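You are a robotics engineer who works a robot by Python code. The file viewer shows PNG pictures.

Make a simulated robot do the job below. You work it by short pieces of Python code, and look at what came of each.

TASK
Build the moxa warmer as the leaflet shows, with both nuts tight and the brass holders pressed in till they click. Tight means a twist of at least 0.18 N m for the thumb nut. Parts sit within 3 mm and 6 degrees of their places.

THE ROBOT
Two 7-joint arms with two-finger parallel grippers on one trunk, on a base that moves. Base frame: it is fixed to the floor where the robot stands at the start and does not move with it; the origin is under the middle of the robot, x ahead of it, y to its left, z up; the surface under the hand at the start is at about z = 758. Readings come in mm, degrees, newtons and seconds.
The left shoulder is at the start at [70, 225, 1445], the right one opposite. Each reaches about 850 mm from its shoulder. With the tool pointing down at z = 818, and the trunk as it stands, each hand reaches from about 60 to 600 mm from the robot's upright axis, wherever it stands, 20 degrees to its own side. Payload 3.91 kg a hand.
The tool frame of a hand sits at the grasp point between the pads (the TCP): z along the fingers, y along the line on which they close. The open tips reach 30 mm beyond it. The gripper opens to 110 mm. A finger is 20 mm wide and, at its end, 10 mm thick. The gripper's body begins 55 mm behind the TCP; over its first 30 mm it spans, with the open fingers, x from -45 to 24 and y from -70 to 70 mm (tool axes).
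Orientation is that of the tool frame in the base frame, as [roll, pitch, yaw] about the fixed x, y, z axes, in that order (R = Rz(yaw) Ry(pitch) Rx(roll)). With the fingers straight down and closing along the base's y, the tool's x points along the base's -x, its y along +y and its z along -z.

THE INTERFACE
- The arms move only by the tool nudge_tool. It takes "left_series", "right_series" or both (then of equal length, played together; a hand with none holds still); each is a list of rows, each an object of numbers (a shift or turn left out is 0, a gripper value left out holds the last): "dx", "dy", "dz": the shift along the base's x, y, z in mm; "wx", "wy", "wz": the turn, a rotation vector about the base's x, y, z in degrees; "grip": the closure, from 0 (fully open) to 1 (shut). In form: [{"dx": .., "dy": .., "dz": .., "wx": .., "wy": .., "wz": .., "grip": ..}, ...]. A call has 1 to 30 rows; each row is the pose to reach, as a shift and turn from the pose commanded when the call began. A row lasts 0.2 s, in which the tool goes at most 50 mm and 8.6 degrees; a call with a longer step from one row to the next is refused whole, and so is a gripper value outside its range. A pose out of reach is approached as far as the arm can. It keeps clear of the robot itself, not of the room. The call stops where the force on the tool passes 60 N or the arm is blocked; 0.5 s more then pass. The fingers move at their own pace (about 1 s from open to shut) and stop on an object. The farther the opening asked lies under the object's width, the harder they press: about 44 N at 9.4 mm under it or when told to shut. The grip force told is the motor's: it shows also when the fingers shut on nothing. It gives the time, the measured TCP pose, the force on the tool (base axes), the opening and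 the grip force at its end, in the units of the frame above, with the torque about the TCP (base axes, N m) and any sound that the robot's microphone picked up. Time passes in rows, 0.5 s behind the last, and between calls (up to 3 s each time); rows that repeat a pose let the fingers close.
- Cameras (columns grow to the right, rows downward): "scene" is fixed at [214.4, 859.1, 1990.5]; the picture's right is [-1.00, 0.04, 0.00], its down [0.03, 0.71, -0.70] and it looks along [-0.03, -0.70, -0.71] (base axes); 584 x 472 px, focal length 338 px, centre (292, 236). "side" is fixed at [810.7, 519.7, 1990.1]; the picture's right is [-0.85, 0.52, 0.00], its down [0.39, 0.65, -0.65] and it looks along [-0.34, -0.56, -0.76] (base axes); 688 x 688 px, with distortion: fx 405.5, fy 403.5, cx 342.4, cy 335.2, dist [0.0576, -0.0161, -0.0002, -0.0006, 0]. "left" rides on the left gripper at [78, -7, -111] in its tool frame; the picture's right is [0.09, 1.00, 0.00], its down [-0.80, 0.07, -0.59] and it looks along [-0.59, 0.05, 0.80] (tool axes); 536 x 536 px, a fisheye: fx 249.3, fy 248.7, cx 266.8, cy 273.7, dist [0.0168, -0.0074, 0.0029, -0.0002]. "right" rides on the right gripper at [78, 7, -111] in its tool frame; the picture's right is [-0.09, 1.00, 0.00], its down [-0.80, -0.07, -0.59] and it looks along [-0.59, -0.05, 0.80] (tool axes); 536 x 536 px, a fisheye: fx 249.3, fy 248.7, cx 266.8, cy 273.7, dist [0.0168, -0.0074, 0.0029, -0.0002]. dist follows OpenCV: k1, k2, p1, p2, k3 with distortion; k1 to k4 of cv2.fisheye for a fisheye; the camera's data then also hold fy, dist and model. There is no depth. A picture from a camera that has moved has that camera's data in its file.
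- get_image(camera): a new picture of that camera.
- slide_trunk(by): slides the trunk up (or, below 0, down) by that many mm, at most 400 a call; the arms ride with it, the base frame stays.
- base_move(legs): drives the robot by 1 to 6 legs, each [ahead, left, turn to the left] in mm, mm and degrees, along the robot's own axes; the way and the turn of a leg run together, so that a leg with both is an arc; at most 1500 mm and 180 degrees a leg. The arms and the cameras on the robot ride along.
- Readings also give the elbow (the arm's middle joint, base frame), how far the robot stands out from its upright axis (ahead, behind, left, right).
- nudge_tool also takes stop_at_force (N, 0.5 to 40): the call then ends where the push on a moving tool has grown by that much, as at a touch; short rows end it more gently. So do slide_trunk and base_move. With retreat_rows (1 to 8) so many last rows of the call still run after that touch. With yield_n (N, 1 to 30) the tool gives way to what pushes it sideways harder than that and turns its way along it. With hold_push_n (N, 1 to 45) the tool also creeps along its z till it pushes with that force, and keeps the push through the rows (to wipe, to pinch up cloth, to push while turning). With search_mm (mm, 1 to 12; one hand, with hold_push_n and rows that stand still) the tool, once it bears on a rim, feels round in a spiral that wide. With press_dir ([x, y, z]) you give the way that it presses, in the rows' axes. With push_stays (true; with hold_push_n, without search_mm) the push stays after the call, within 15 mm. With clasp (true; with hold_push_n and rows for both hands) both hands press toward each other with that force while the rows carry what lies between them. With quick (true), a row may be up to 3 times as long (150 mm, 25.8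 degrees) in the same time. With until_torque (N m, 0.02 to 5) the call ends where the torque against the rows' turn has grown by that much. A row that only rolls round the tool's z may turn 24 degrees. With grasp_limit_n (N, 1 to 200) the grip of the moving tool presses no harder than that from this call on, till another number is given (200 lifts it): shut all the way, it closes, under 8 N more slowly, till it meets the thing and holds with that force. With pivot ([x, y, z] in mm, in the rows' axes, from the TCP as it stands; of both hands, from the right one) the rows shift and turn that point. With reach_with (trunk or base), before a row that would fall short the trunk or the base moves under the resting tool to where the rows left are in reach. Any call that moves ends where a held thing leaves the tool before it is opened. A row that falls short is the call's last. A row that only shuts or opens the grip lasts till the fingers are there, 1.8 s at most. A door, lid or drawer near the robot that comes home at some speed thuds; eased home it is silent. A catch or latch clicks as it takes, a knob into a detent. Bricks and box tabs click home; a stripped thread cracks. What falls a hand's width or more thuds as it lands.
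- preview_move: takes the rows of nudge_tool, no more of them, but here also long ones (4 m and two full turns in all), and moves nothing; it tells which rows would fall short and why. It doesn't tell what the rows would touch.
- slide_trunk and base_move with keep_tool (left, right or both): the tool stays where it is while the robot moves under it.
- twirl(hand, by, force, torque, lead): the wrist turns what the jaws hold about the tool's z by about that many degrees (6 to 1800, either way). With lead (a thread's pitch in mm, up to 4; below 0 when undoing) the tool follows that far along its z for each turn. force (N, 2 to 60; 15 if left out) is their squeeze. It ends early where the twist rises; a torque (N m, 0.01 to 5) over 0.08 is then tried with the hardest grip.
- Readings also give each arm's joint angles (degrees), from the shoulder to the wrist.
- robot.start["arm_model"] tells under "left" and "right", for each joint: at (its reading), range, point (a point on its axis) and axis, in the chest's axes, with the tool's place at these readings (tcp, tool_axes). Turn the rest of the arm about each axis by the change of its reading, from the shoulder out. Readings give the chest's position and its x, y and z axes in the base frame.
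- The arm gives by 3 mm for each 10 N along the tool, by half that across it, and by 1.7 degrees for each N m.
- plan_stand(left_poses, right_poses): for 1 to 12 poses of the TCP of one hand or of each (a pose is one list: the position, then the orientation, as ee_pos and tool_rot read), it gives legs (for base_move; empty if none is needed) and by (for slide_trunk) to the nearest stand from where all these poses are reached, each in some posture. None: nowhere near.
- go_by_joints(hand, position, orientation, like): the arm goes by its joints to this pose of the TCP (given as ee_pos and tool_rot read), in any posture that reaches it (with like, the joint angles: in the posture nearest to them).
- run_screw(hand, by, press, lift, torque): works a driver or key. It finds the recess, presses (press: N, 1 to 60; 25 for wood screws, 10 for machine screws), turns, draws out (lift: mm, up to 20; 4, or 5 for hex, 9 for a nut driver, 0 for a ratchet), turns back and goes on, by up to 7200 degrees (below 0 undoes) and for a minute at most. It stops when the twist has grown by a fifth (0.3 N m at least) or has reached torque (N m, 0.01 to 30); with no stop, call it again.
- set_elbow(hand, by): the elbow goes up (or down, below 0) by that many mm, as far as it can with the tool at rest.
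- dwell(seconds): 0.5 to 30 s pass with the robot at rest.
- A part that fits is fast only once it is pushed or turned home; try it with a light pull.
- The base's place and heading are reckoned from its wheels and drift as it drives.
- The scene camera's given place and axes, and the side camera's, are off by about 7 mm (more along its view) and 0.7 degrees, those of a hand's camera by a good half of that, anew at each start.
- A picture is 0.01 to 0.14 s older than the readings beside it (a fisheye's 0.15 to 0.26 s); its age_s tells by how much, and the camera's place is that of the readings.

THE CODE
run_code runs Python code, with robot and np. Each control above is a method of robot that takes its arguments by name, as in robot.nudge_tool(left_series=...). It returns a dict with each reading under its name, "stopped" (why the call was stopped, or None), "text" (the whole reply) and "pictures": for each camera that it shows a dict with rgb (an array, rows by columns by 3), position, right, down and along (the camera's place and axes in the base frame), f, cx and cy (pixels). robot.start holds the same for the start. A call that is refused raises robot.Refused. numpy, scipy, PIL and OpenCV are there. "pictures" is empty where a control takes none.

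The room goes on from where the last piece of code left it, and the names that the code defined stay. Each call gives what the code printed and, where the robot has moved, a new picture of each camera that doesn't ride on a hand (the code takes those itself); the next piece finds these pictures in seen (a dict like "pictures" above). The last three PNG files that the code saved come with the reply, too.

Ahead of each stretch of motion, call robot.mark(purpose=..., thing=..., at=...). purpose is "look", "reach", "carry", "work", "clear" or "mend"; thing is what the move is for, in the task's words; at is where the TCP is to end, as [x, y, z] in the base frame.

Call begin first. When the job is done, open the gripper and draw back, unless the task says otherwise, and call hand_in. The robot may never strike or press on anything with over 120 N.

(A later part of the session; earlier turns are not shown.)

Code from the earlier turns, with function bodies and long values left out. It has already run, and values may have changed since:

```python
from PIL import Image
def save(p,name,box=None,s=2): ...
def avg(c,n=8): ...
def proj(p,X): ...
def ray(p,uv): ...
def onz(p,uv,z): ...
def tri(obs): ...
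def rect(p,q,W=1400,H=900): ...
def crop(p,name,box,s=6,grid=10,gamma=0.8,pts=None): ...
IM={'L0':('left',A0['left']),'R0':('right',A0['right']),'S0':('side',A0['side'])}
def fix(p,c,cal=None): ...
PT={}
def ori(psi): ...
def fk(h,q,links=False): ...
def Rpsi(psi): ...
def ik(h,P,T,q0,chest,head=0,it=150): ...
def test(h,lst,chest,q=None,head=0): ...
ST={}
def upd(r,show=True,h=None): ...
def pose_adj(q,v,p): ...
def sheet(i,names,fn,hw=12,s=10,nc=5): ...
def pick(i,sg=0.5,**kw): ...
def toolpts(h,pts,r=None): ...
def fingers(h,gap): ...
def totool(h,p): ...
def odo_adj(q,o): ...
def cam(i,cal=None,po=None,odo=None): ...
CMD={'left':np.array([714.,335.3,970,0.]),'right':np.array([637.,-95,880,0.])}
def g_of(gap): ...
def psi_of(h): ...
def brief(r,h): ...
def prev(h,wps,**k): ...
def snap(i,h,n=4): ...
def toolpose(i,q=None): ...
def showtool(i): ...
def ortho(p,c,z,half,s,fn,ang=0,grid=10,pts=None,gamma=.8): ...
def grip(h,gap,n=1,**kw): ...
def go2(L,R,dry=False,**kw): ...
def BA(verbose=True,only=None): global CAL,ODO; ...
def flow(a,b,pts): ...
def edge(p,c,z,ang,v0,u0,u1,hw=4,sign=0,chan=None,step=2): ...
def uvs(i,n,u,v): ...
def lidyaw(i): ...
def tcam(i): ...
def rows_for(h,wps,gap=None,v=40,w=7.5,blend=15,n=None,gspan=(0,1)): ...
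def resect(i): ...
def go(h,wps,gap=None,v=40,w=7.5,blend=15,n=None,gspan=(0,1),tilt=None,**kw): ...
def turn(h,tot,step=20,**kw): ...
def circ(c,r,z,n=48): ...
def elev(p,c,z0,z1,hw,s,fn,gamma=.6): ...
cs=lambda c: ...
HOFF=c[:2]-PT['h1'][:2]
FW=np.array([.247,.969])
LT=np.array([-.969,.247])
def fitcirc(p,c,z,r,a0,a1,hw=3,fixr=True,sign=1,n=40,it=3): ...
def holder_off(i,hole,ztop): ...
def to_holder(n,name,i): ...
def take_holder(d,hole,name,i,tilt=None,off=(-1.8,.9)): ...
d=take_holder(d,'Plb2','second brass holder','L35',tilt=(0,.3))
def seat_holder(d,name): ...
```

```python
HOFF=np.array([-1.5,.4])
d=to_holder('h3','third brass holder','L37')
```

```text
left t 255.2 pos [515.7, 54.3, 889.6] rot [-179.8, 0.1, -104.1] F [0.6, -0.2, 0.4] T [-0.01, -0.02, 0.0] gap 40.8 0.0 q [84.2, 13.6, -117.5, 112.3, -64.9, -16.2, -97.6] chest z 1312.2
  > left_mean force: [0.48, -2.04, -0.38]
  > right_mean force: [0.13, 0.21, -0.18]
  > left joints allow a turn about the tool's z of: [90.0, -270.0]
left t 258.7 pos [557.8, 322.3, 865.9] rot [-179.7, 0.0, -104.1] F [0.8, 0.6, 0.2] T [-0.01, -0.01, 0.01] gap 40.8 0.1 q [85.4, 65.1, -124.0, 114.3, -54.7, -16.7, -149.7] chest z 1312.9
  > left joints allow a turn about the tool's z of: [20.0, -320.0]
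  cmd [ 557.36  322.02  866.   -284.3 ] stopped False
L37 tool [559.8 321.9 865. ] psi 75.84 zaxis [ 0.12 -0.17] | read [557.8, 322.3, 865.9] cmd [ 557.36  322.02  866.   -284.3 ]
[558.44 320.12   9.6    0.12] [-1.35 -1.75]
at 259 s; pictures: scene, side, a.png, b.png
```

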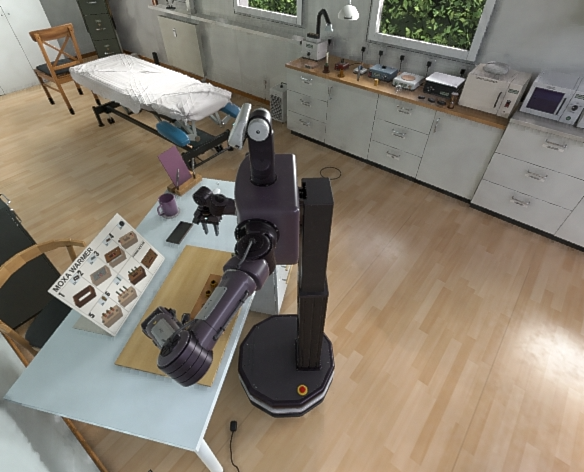

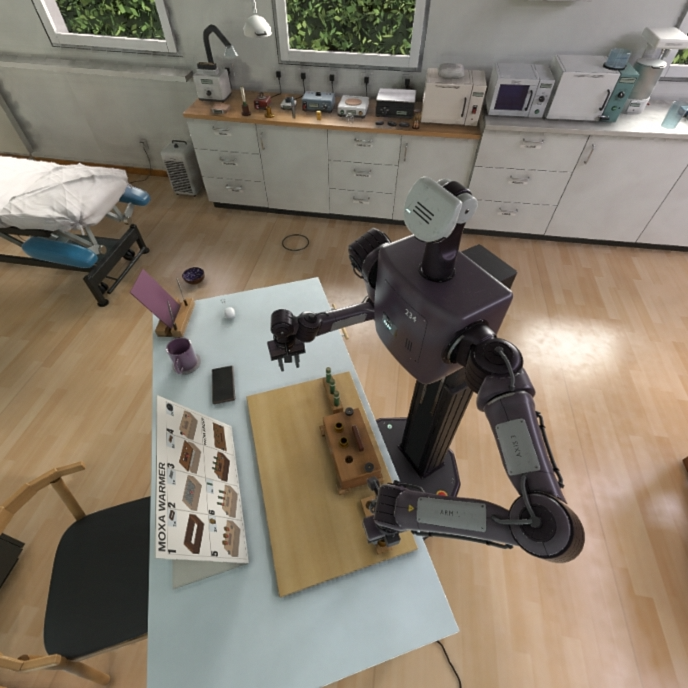

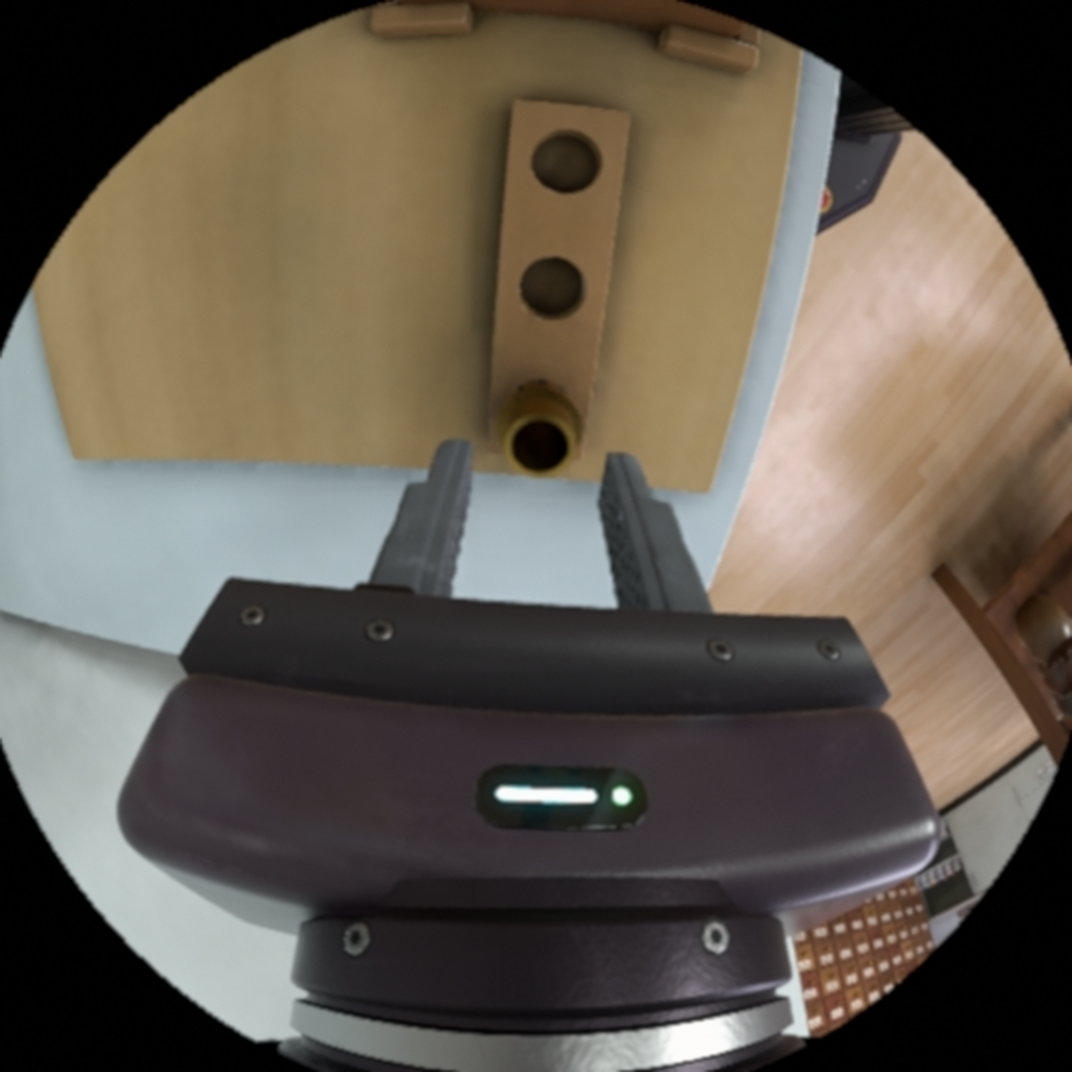

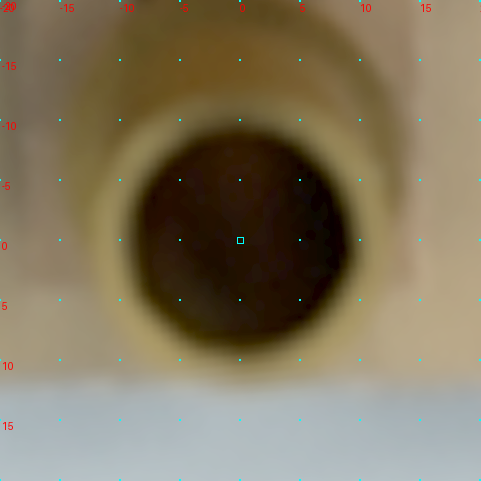

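```python
d=take_holder(d,'Plb3','third brass holder','L38',off=(-2.3,.5))
```

```text
left t 259.9 pos [556.0, 318.4, 838.1] rot [-179.8, 0.0, -104.1] F [-0.3, 0.8, 0.3] T [0.0, 0.0, 0.02] gap 40.8 0.0 q [81.3, 62.2, -124.8, 110.7, -50.2, -17.9, -150.8] chest z 1312.9
  > left joints allow a turn about the tool's z of: [20.0, -330.0]
  cmd [ 556.01  320.27  837.   -284.3 ] stopped False
left t 260.7 pos [555.8, 319.8, 837.5] rot [-179.7, -0.2, -104.3] F [0.3, -0.4, -0.1] T [0.02, -0.03, 0.0] gap 23.8 43.7 q [81.3, 62.1, -124.7, 110.6, -50.3, -17.7, -150.8] chest z 1312.8
  > left_mean force: [-0.23, 0.24, 0.19]
  > right_mean force: [0.01, 0.03, 0.09]
  > left joints allow a turn about the tool's z of: [20.0, -330.0]
L38a tool [557.6 319.5 837.6] psi 75.89 zaxis [ 0.11 -0.16] | read [555.8, 319.8, 837.5] cmd [ 556.01  320.27  837.   -284.3 ]
in hand [2.82 0.14 9.65 0.09] -18.562927616043453
left t 264.3 pos [526.0, 101.1, 930.2] rot [-179.7, -0.1, -104.3] F [0.0, 0.7, -0.4] T [0.0, 0.02, 0.0] gap 23.8 43.9 q [89.9, 24.7, -115.3, 121.1, -67.8, -13.2, -100.3] chest z 1314.2
  > left joints allow a turn about the tool's z of: [80.0, -270.0]
  cmd [ 528.04  101.38  931.   -284.3 ] stopped False
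L38 tool [528.4 101.5 932. ] psi 75.8 zaxis [ 0.14 -0.1 ] | read [526.0, 101.1, 930.2] cmd [ 528.04  101.38  931.   -284.3 ]
hole [531.05 104.39  12.15   0.27] in hand [2.83 0.21 9.63 0.09] foot [529.04 104.18 864.42]
[2.01 0.21]
at 264 s; pictures: scene, side, c.png
```

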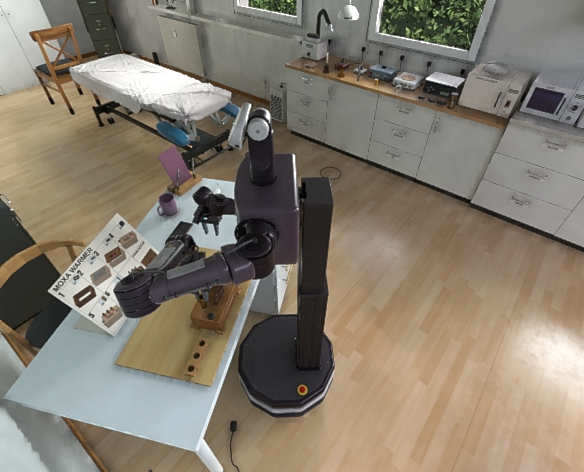

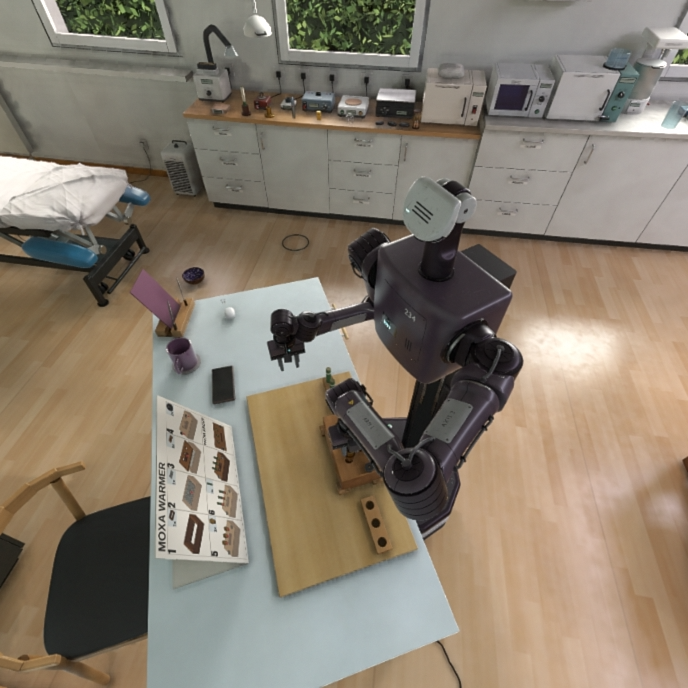

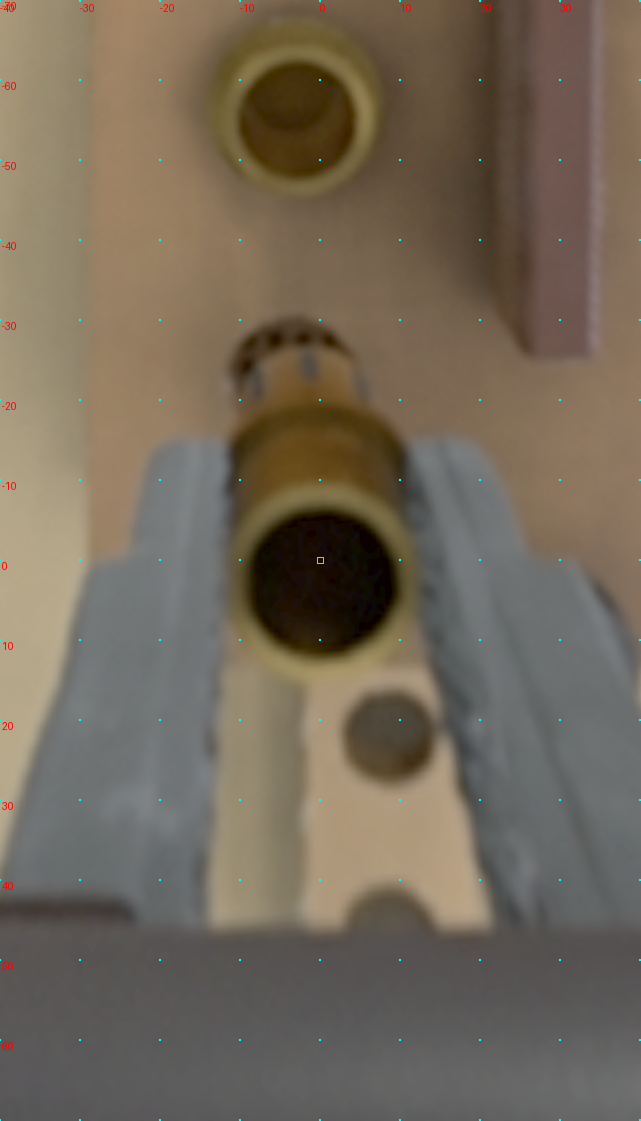

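```python
r=seat_holder(d,'third brass holder')
snap('L39','left');ortho(tcam('L39'),(0,0),-18.5,(70,40),8,'c.png',grid=10,gamma=.6)
q=ST['right_joint angles']
for cz in (1400,1445):
    print(cz)
    test('right',[([449,-104,920],-104),([449,-104,875],-104),([449,-104,995],-104),([531,104,995],-104),([531,104,930],-104),([425,-200,920],-104),([425,-200,875],-104),([425,-200,995],-104),([505,3,995],-104)],[217,33,cz],q=q)
print('left')
test('left',[([449,-104,920],-284),([449,-104,875],-284),([449,-104,995],-284),([425,-200,920],-284),([425,-200,875],-284),([425,-200,995],-284),([505,3,995],-284),([531,104,995],-284)],[217,33,1311],q=ST['left_joint angles'])
```

```text
left t 267.7 pos [529.0, 99.9, 889.7] rot [-179.9, -0.2, -104.3] F [-3.7, -1.4, 2.1] T [-0.01, 0.02, 0.01] gap 23.8 44.0 q [84.9, 23.3, -118.6, 115.2, -63.4, -16.9, -105.1] chest z 1313.7
  > left joints allow a turn about the tool's z of: [80.0, -280.0]
  > heard: snap
  > stopped in row 14 (left hand): the force on the tool changed by as much as was asked; the commanded pose now lies on the row's line, as far along as the tool got
  cmd [ 530.05  101.58  889.7  -284.3 ] stopped True
left t 268.7 pos [529.0, 99.9, 889.7] rot [-179.8, -0.2, -104.3] F [-2.7, -1.7, -1.3] T [-0.03, -0.01, 0.02] gap 23.8 44.3 q [84.9, 23.4, -118.6, 115.4, -63.4, -17.1, -105.0] chest z 1313.3
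  > left joints allow a turn about the tool's z of: [80.0, -280.0]
  > stopped in row 3 (left hand): the force on the tool changed by as much as was asked; the commanded pose now lies on the row's line, as far along as the tool got
  cmd [ 530.05  101.58  889.7  -284.3 ] stopped True
1400
right [449, -104, 920] -104 [-27.  21. -39. 122.  50. -88.  98.] 0.0 0.0 [ 168. -291. 1139.]
right [449, -104, 875] -104 [-32.  10. -30. 114.  46. -79.  89.] 0.0 0.0 [ 141. -234. 1138.]
right [449, -104, 995] -104 [ -18.   34.  -47.  135.   47. -101.  113.] 0.0 0.0 [ 215. -351. 1152.]
right [531, 104, 995] -104 [  13.    2.  -66.  101.   42. -109.  129.] 0.0 0.0 [ 358. -185. 1110.]
right [531, 104, 930] -104 [  7.  -1. -63.  91.  49. -98. 118.] 0.0 0.0 [ 329. -169. 1104.]
right [425, -200, 920] -104 [-43.   1. -10. 127.  52. -82.  60.] 0.0 0.0 [  93. -193. 1166.]
right [425, -200, 875] -104 [-45.  -6.  -0. 120.  18. -75.  82.] 0.0 0.0 [  87. -162. 1174.]
right [425, -200, 995] -104 [-43.  24. -18. 141.  54. -95.  80.] 0.0 0.0 [ 109. -311. 1184.]
right [505, 3, 995] -104 [   2.   18.  -58.  119.   39. -108.  126.] 0.0 0.0 [ 305. -271. 1110.]
1445
right [449, -104, 920] -104 [-32.  10. -30. 114.  45. -79.  90.] 0.0 0.0 [ 141. -235. 1183.]
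right [449, -104, 875] -104 [-33.   4. -23. 106.  31. -72.  96.] 0.0 0.0 [ 134. -207. 1184.]
right [449, -104, 995] -104 [-23.  28. -43. 128.  49. -93. 104.] 0.0 0.0 [ 188. -321. 1189.]
right [531, 104, 995] -104 [   9.    0.  -64.   94.   47. -102.  122.] 0.0 0.0 [ 339. -176. 1151.]
right [531, 104, 930] -104 [  2.  -6. -57.  83.  49. -88. 112.] 0.0 0.0 [ 303. -146. 1149.]
right [425, -200, 920] -104 [-45.  -5.  -0. 121.  16. -75.  85.] 0.0 0.0 [  85. -165. 1219.]
right [425, -200, 875] -104 [-42.  -1.   2. 112.  -2. -70. 104.] 0.0 0.0 [  95. -191. 1210.]
right [425, -200, 995] -104 [-43.  11. -15. 133.  53. -87.  69.] 0.0 0.0 [  94. -247. 1216.]
right [505, 3, 995] -104 [  -1.   16.  -58.  112.   45. -101.  119.] 0.0 0.0 [ 287. -260. 1152.]
left
left [449, -104, 920] -284 [  85.  -19. -111.   95.  -71.   -7.  -80.] 0.0 0.0 [ 558.  142. 1279.]
left [449, -104, 875] -284 [  73.  -17. -112.   89.  -73.  -16.  -88.] 0.0 0.0 [ 549.  151. 1222.]
left [449, -104, 995] -284 [ 104.  -19. -107.  104.  -66.    8.  -71.] 0.0 0.0 [ 552.  139. 1372.]
left [425, -200, 920] -284 [  66.  -23. -100.   70.  -84.  -20.  -90.] 84.6 9.5 [ 526.  121. 1200.]
left [425, -200, 875] -284 [  53.  -23.  -98.   62.  -84.  -34. -100.] 78.3 7.9 [ 495.  121. 1148.]
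left [425, -200, 995] -284 [  90.  -23. -100.   81.  -80.    1.  -79.] 90.0 11.0 [ 550.  121. 1309.]
left [505, 3, 995] -284 [ 105.    3. -113.  118.  -64.    4.  -81.] 0.0 0.0 [ 573.  251. 1385.]
left [531, 104, 995] -284 [ 104.   25. -116.  127.  -67.   -1.  -95.] 0.0 0.0 [ 555.  365. 1373.]
at 269 s; pictures: scene, side, c.png
```

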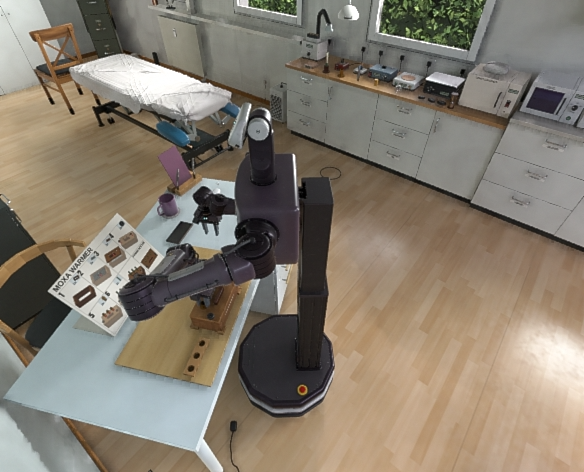

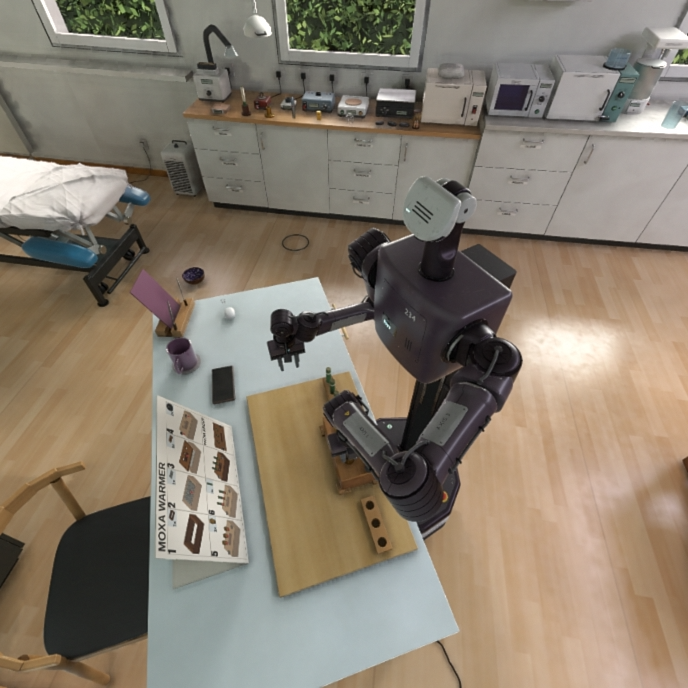

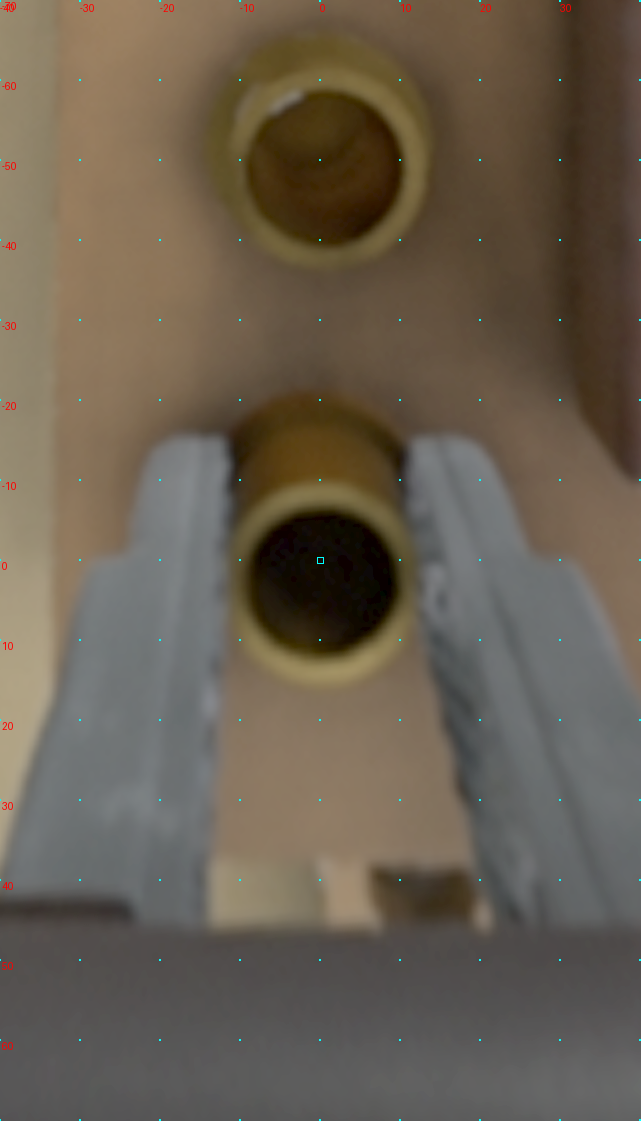

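```python
robot.mark(purpose='clear',thing='third brass holder',at=[530,102,985])
grip('left',41)
r=upd(robot.slide_trunk(by=95),False);brief(r,'left');brief(r,'right')
CMD['left'][2]+=95;CMD['right'][2]+=95
save(snap('L40','left'),'a.png');snap('R40','right')
Lw=dict(wps=[[735,160,975,-284.3]],gap=110)
k=PT['k3'];k1=PT['k1']
go2(Lw,dict(wps=[[k[0],k[1],935,-104.3],[k[0],k[1],875,-104.3],[k[0],k[1],995,-104.3],[531,104,995,-104.3],[531,104,930,-104.3]],blend=3),dry=True)
go2(Lw,dict(wps=[[k1[0],k1[1],935,-104.3],[k1[0],k1[1],875,-104.3],[k1[0],k1[1],995,-104.3],[505,3,995,-104.3],[505,3,930,-104.3]],blend=3),dry=True)
```

```text
left t 269.8 pos [532.6, 101.5, 889.6] rot [-179.9, -0.2, -104.3] F [-0.2, 0.2, 1.3] T [-0.02, -0.01, -0.02] gap 40.8 0.1 q [85.0, 23.5, -118.6, 115.0, -63.4, -16.8, -105.5] chest z 1313.3
  > left_mean force: [-1.97, -0.55, 0.25]
  > right_mean force: [-0.1, 0.18, 0.03]
  > left joints allow a turn about the tool's z of: [80.0, -280.0]
left t 271.5 pos [531.3, 101.4, 984.1] rot [-179.9, -0.2, -104.3] F [0.1, 0.1, -0.1] T [-0.02, 0.02, 0.02] gap 40.8 0.1 q [85.0, 23.4, -118.7, 115.0, -63.3, -16.8, -105.4] chest z 1408.0
right t 271.5 pos [538.9, -260.3, 1014.9] rot [-179.6, 0.0, 75.8] F [0.4, -0.4, -0.6] T [-0.01, 0.01, 0.03] gap 40.6 0.0 q [-20.9, 6.7, 3.9, 126.9, 25.9, -108.3, 78.1] chest z 1408.0
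20 every row is in reach
18 every row is in reach
at 272 s; pictures: scene, side, a.png
```

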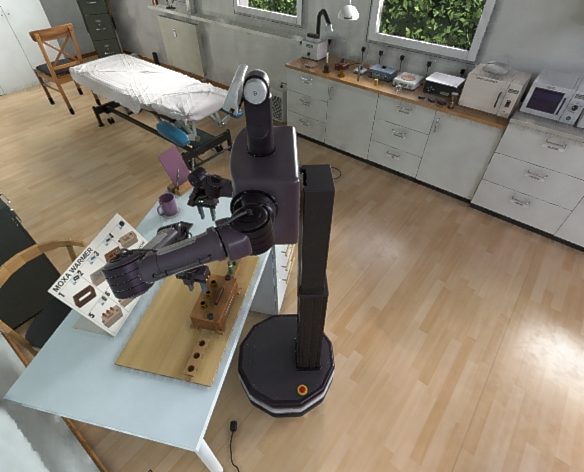

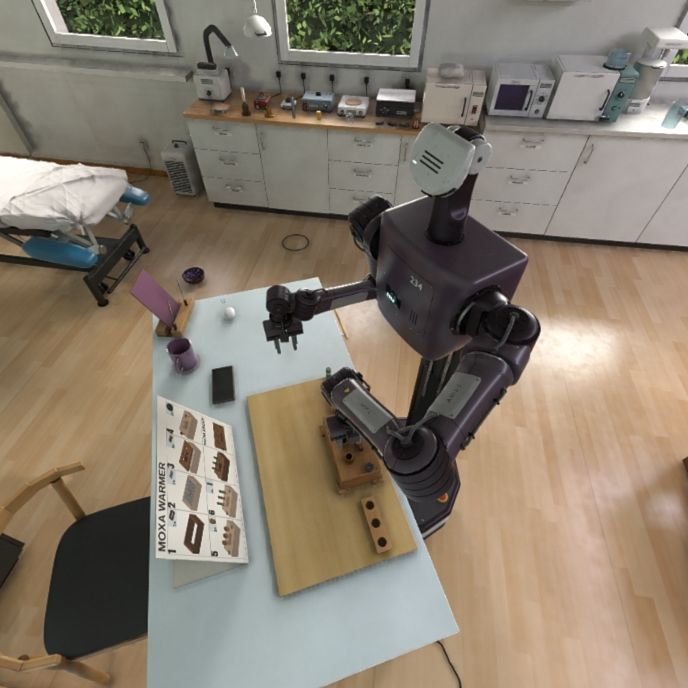

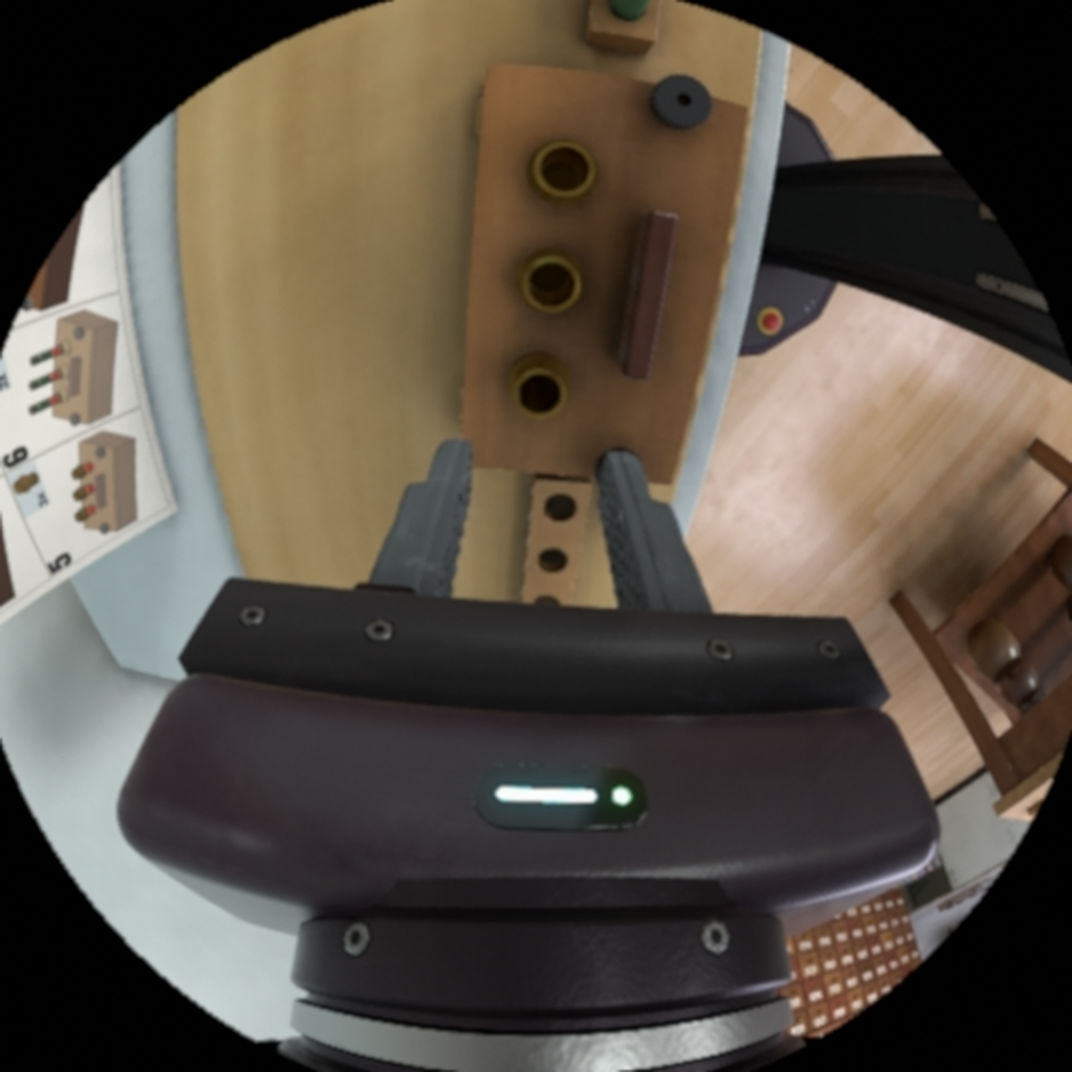

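```python
robot.mark(purpose='reach',thing='first moxa stick',at=[449,-104,872])
r=go2(Lw,dict(wps=[[k[0]+6,k[1]-12,940,-104.3],[k[0]-2,k[1],915,-104.3]],blend=8))
save(snap('R41','right'),'a.png');save(snap('L41','left'),'b.png');showtool('R41')
im=Image.fromarray(IM['R13'][1]['rgb']).crop((425,130,536,290)).rotate(150,expand=True,resample=Image.BICUBIC);im.resize((im.width*5,im.height*5),Image.LANCZOS).save('c.png')
```

```text
left t 273.5 pos [735.5, 160.9, 972.6] rot [-179.9, 0.0, -104.3] F [-0.3, -0.4, -0.1] T [0.0, 0.01, 0.01] gap 109.8 0.1 q [86.9, 21.0, -119.8, 76.0, -59.0, 4.2, -137.3] chest z 1408.0
  > left joints allow a turn about the tool's z of: [50.0, -330.0]
  > right joints allow a turn about the tool's z of: [100.0, -360.0]
right t 273.5 pos [446.2, -105.3, 915.8] rot [-179.7, 0.0, 75.8] F [-0.6, 0.5, -0.3] T [0.01, -0.05, 0.02] gap 40.6 0.0 q [-32.5, 18.5, -31.1, 122.4, 29.3, -85.0, 110.4] chest z 1408.0
  > left joints allow a turn about the tool's z of: [50.0, -330.0]
  > right joints allow a turn about the tool's z of: [100.0, -360.0]
{'left': array([ 735. ,  160. ,  975. , -284.3]), 'right': array([ 447.45, -104.3 ,  915.  , -104.3 ])} None
R41 tool [ 446.9 -104.5  917.5] psi -104.13 zaxis [-0.4   0.11] | read [446.2, -105.3, 915.8] cmd [ 447.45 -104.3   915.   -104.3 ]
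at 274 s; pictures: scene, side, a.png, b.png, c.png
```

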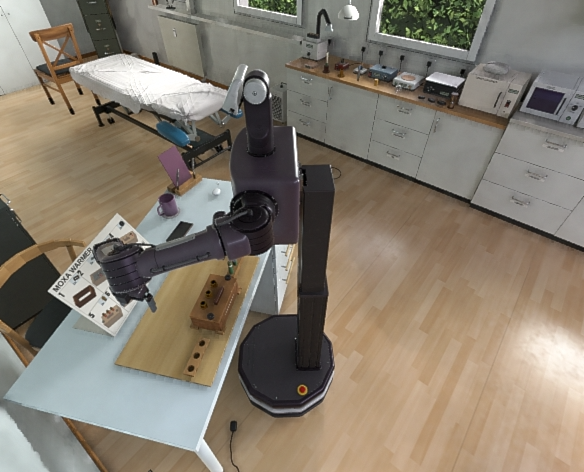

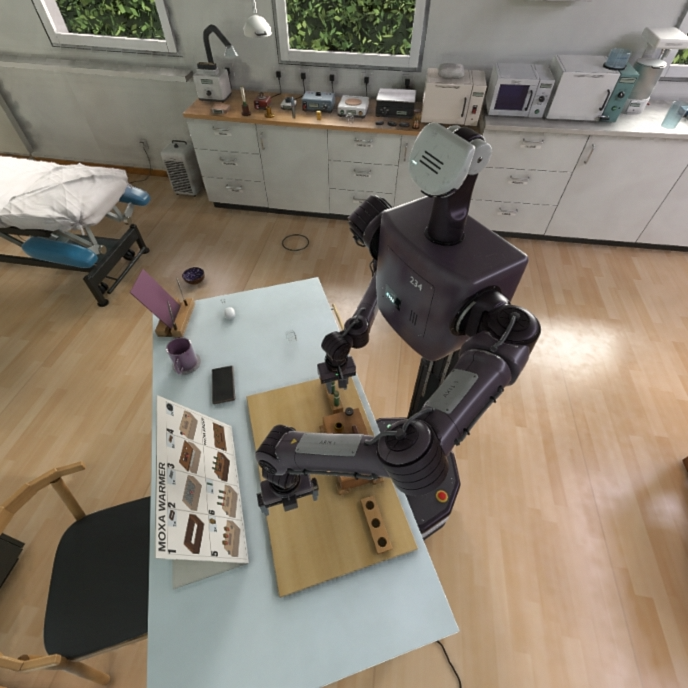

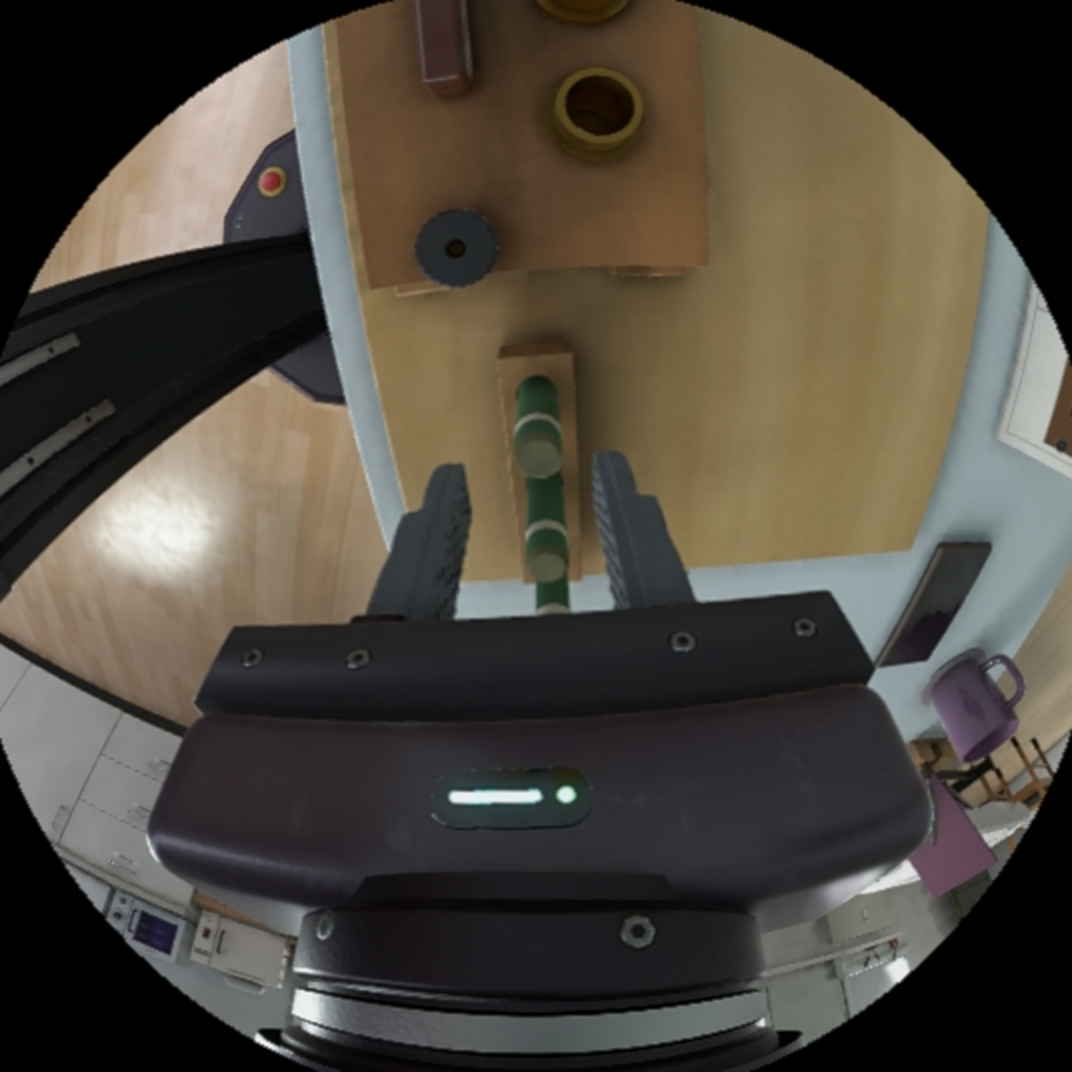

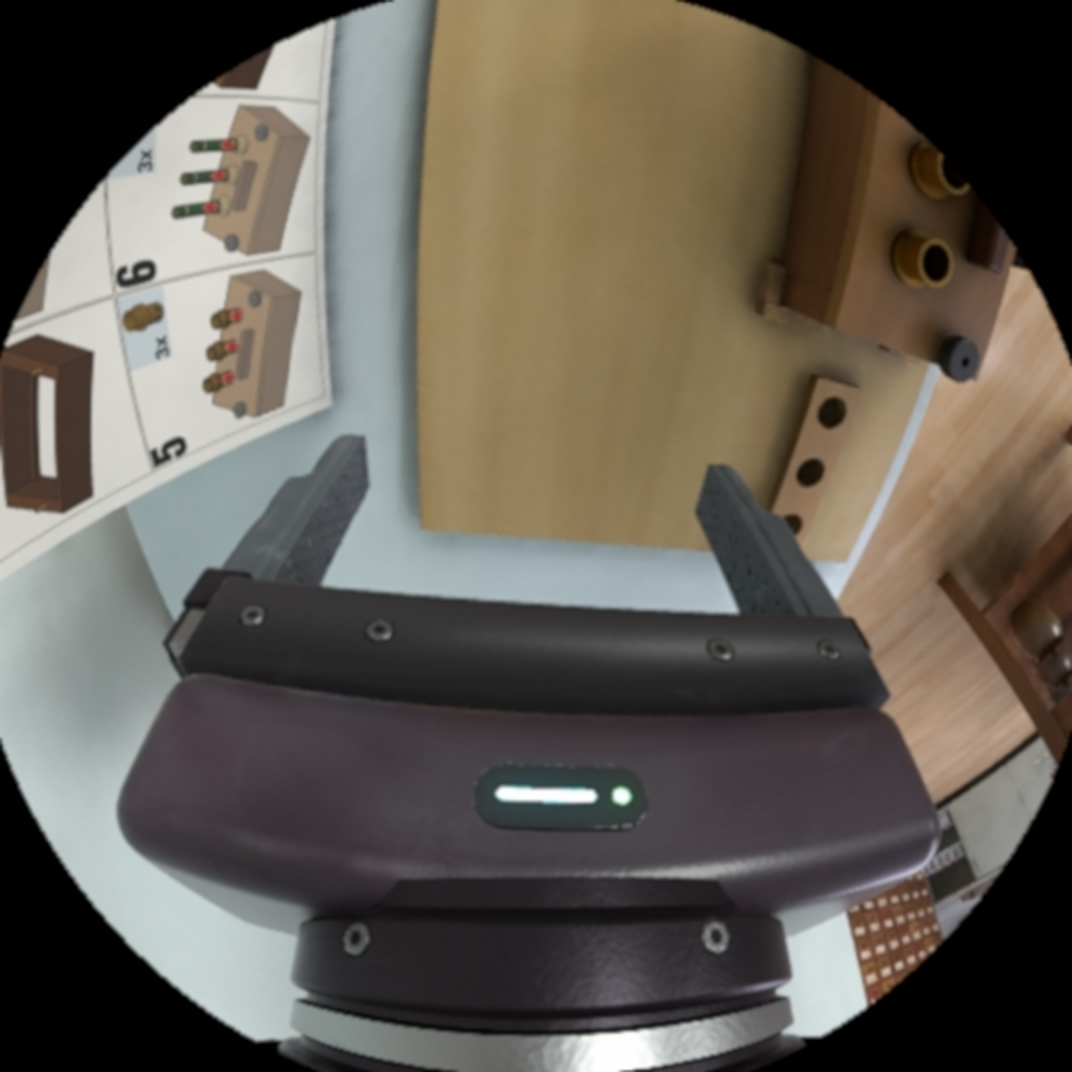

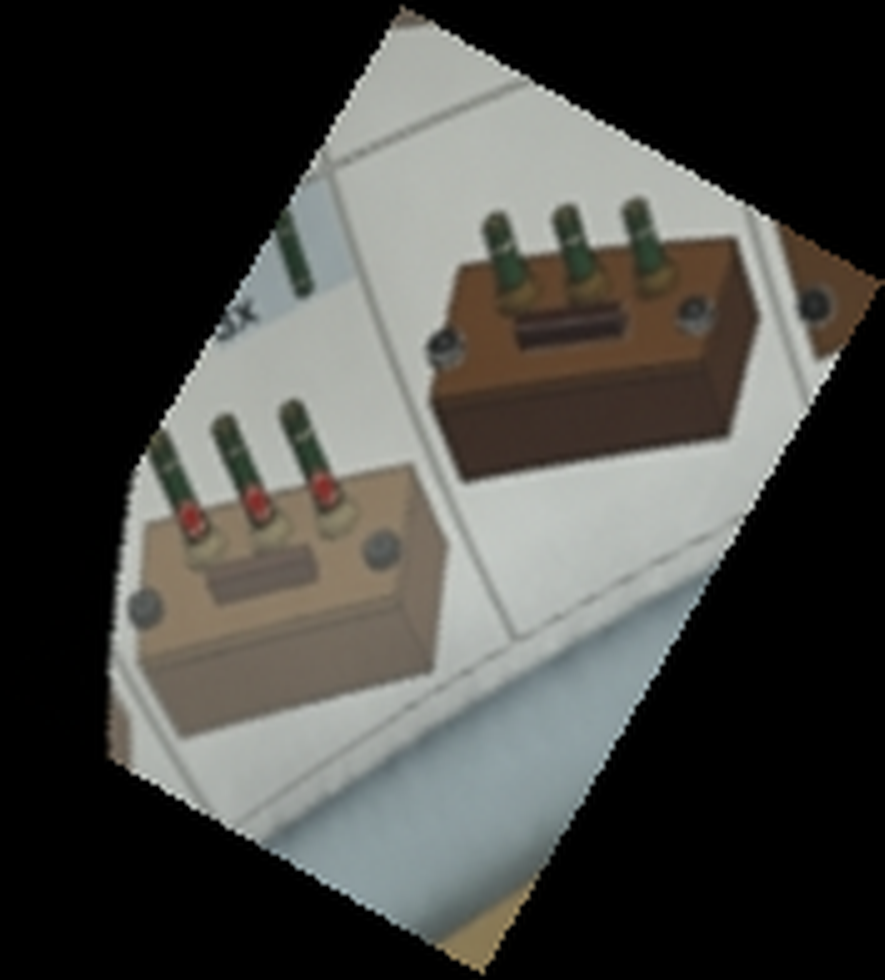

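```python
def stick_off(i,n):
    p=cam(i);tp,R=toolpose(i)
    ortho(p,tp,868.1,(45,25),12,'a.png',grid=5,gamma=.7,ang=-104.3)
    f=fitcirc(p,PT[n],868.1,8.7,-104.3-180,-104.3+180,hw=3,sign=-1);print(f,f[:2]-tp[:2],'local',(f[:2]-tp[:2])@-FW,(f[:2]-tp[:2])@-LT)
stick_off('R41','k3')
```

```text
[ 447.83 -106.34    8.7     0.94] [ 0.96 -1.87] local 1.5774383568568449 1.3939986701477494
at 274 s; pictures: a.png
```

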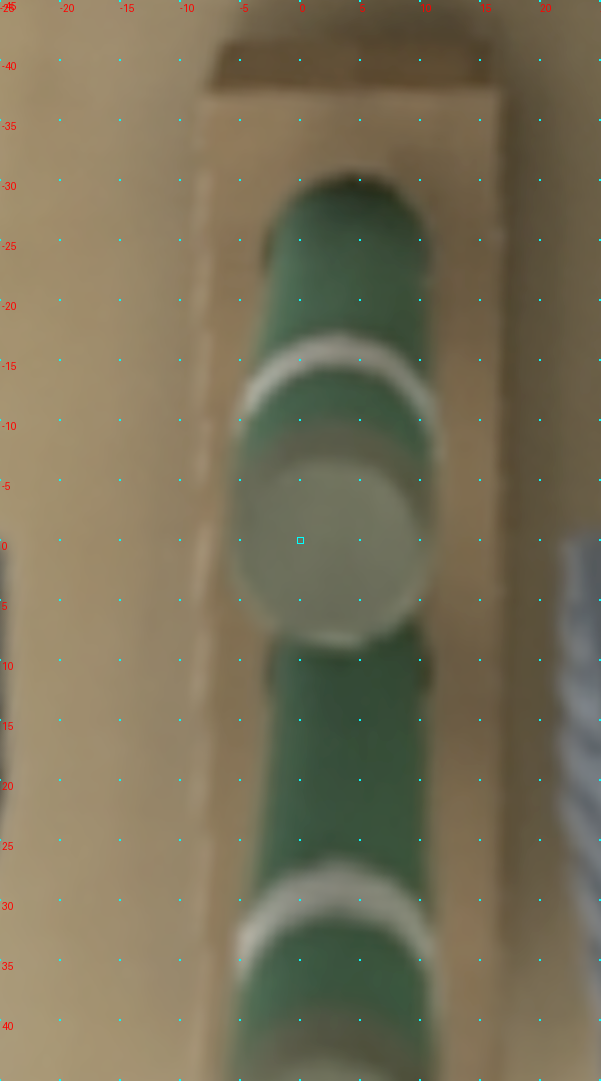

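```python
def take_stick(f,l,i,tilt=None):
    d=-FW*f-LT*l;c=CMD['right']+[d[0],d[1],0,0]
    r=go('right',[[c[0],c[1],904,c[3]],[c[0],c[1],872,c[3]]],v=18,blend=3,tilt=tilt)
    r=grip('right',0,grasp_limit_n=22)
    snap(i,'right');showtool(i);zt=868.1-(toolpose(i)[0][2]+r['right_ee_pos'][2])/2;print('zt',zt)
    ortho(tcam(i),(0,0),zt,(45,25),12,'a.png',grid=5,gamma=.7)
    return zt
zt=take_stick(.9,2.7,'R42',tilt=(0,-.3))
```

```text
right t 275.1 pos [448.6, -105.6, 872.5] rot [-179.9, -0.1, 75.9] F [-0.8, -0.1, 0.1] T [0.02, 0.0, -0.04] gap 40.6 0.1 q [-33.5, 11.7, -26.7, 114.1, 26.8, -77.9, 106.1] chest z 1407.6
  > right joints allow a turn about the tool's z of: [90.0, -360.0]
  cmd [ 449.84 -105.84  872.   -104.3 ] stopped False
right t 276.6 pos [448.5, -105.9, 873.0] rot [-179.7, -0.1, 75.9] F [0.3, -0.4, 1.1] T [-0.04, -0.01, 0.01] gap 16.7 19.6 q [-33.4, 11.7, -26.7, 114.2, 26.9, -78.2, 106.1] chest z 1407.6
  > left_mean force: [-0.18, -0.02, 0.07]
  > right_mean force: [0.2, -0.25, 0.48]
  > right joints allow a turn about the tool's z of: [90.0, -360.0]
R42 tool [ 449.2 -103.6  874. ] psi -104.17 zaxis [-0.28  0.14] | read [448.5, -105.9, 873.0] cmd [ 449.84 -105.84  872.   -104.3 ]
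zt -5.378736860943832
at 277 s; pictures: scene, side, a.png
```

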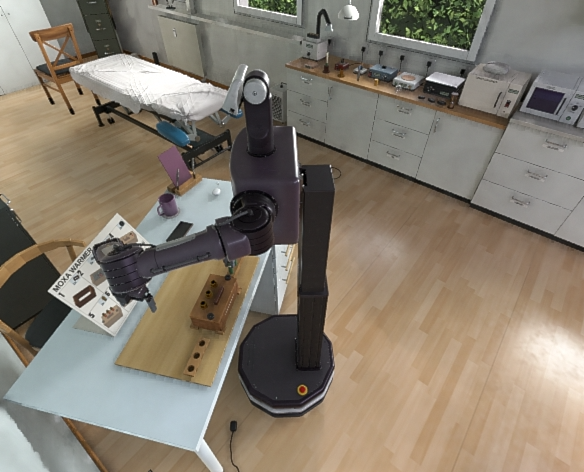

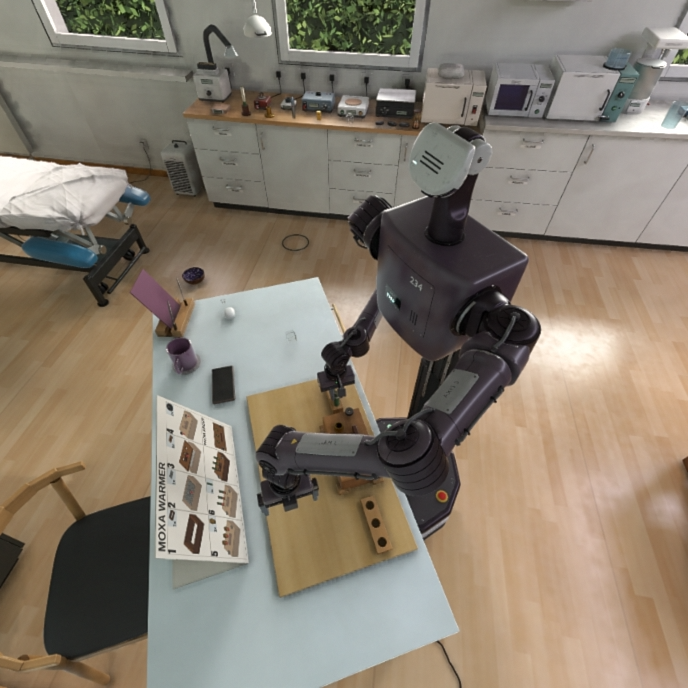

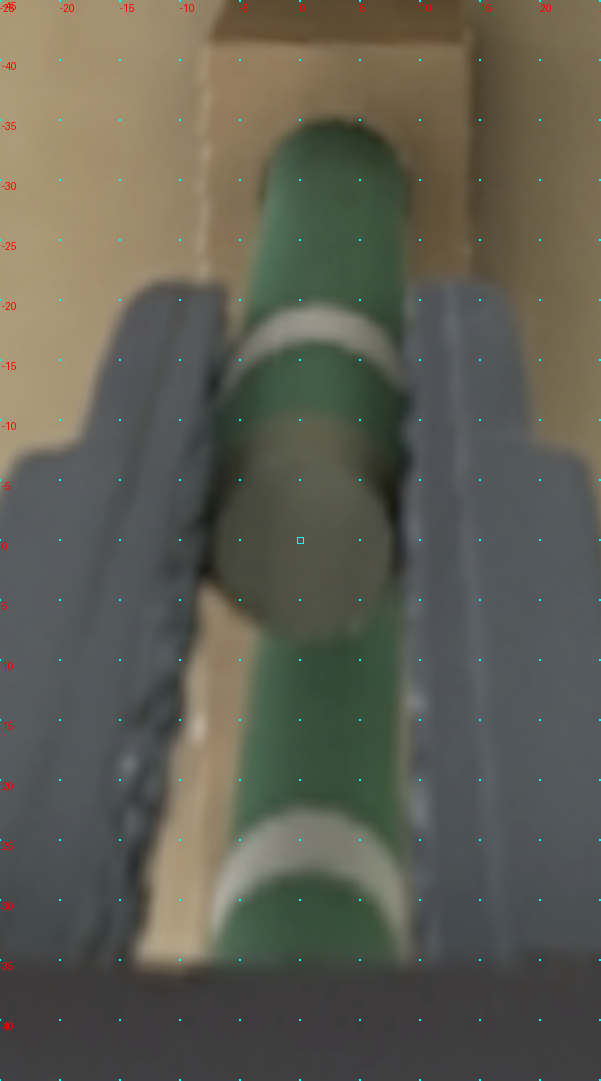

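```python
def carry_stick(hole,name,i,off=(-2.5,0)):
    robot.mark(purpose='carry',thing=name,at=[float(PT[hole][0]),float(PT[hole][1]),930])
    c=CMD['right'];e=PT[hole][:2]+off
    r=go('right',[[c[0],c[1],950,c[3]],[c[0]+10,c[1]+25,998,c[3]],[e[0],e[1],996,c[3]],[e[0],e[1],988,c[3]]],blend=8,v=36)
    save(snap(i,'right',6),'a.png');showtool(i);snap('L'+i,'left',6)
    ortho(cam(i),PT[hole],871.7,(30,25),14,'b.png',grid=5,gamma=.6,ang=-104.3)
    crop(cam('L'+i),'c.png',(420,50,520,200),7,grid=50,gamma=.7)
carry_stick('Plb3','first moxa stick','R43')
```

```text
right t 280.0 pos [528.5, 101.6, 989.0] rot [-179.8, -0.1, 75.9] F [-0.1, 0.6, 0.8] T [0.02, 0.02, 0.01] gap 16.7 20.0 q [5.8, 1.4, -58.4, 102.3, 22.6, -105.1, 140.4] chest z 1408.7
  > right joints allow a turn about the tool's z of: [60.0, -130.0]
  cmd [ 528.4   103.65  988.   -104.3 ] stopped False
R43 tool [528.6 102.4 989.5] psi -104.13 zaxis [-0.23  0.19] | read [528.5, 101.6, 989.0] cmd [ 528.4   103.65  988.   -104.3 ]
at 280 s; pictures: scene, side, a.png, b.png, c.png
```

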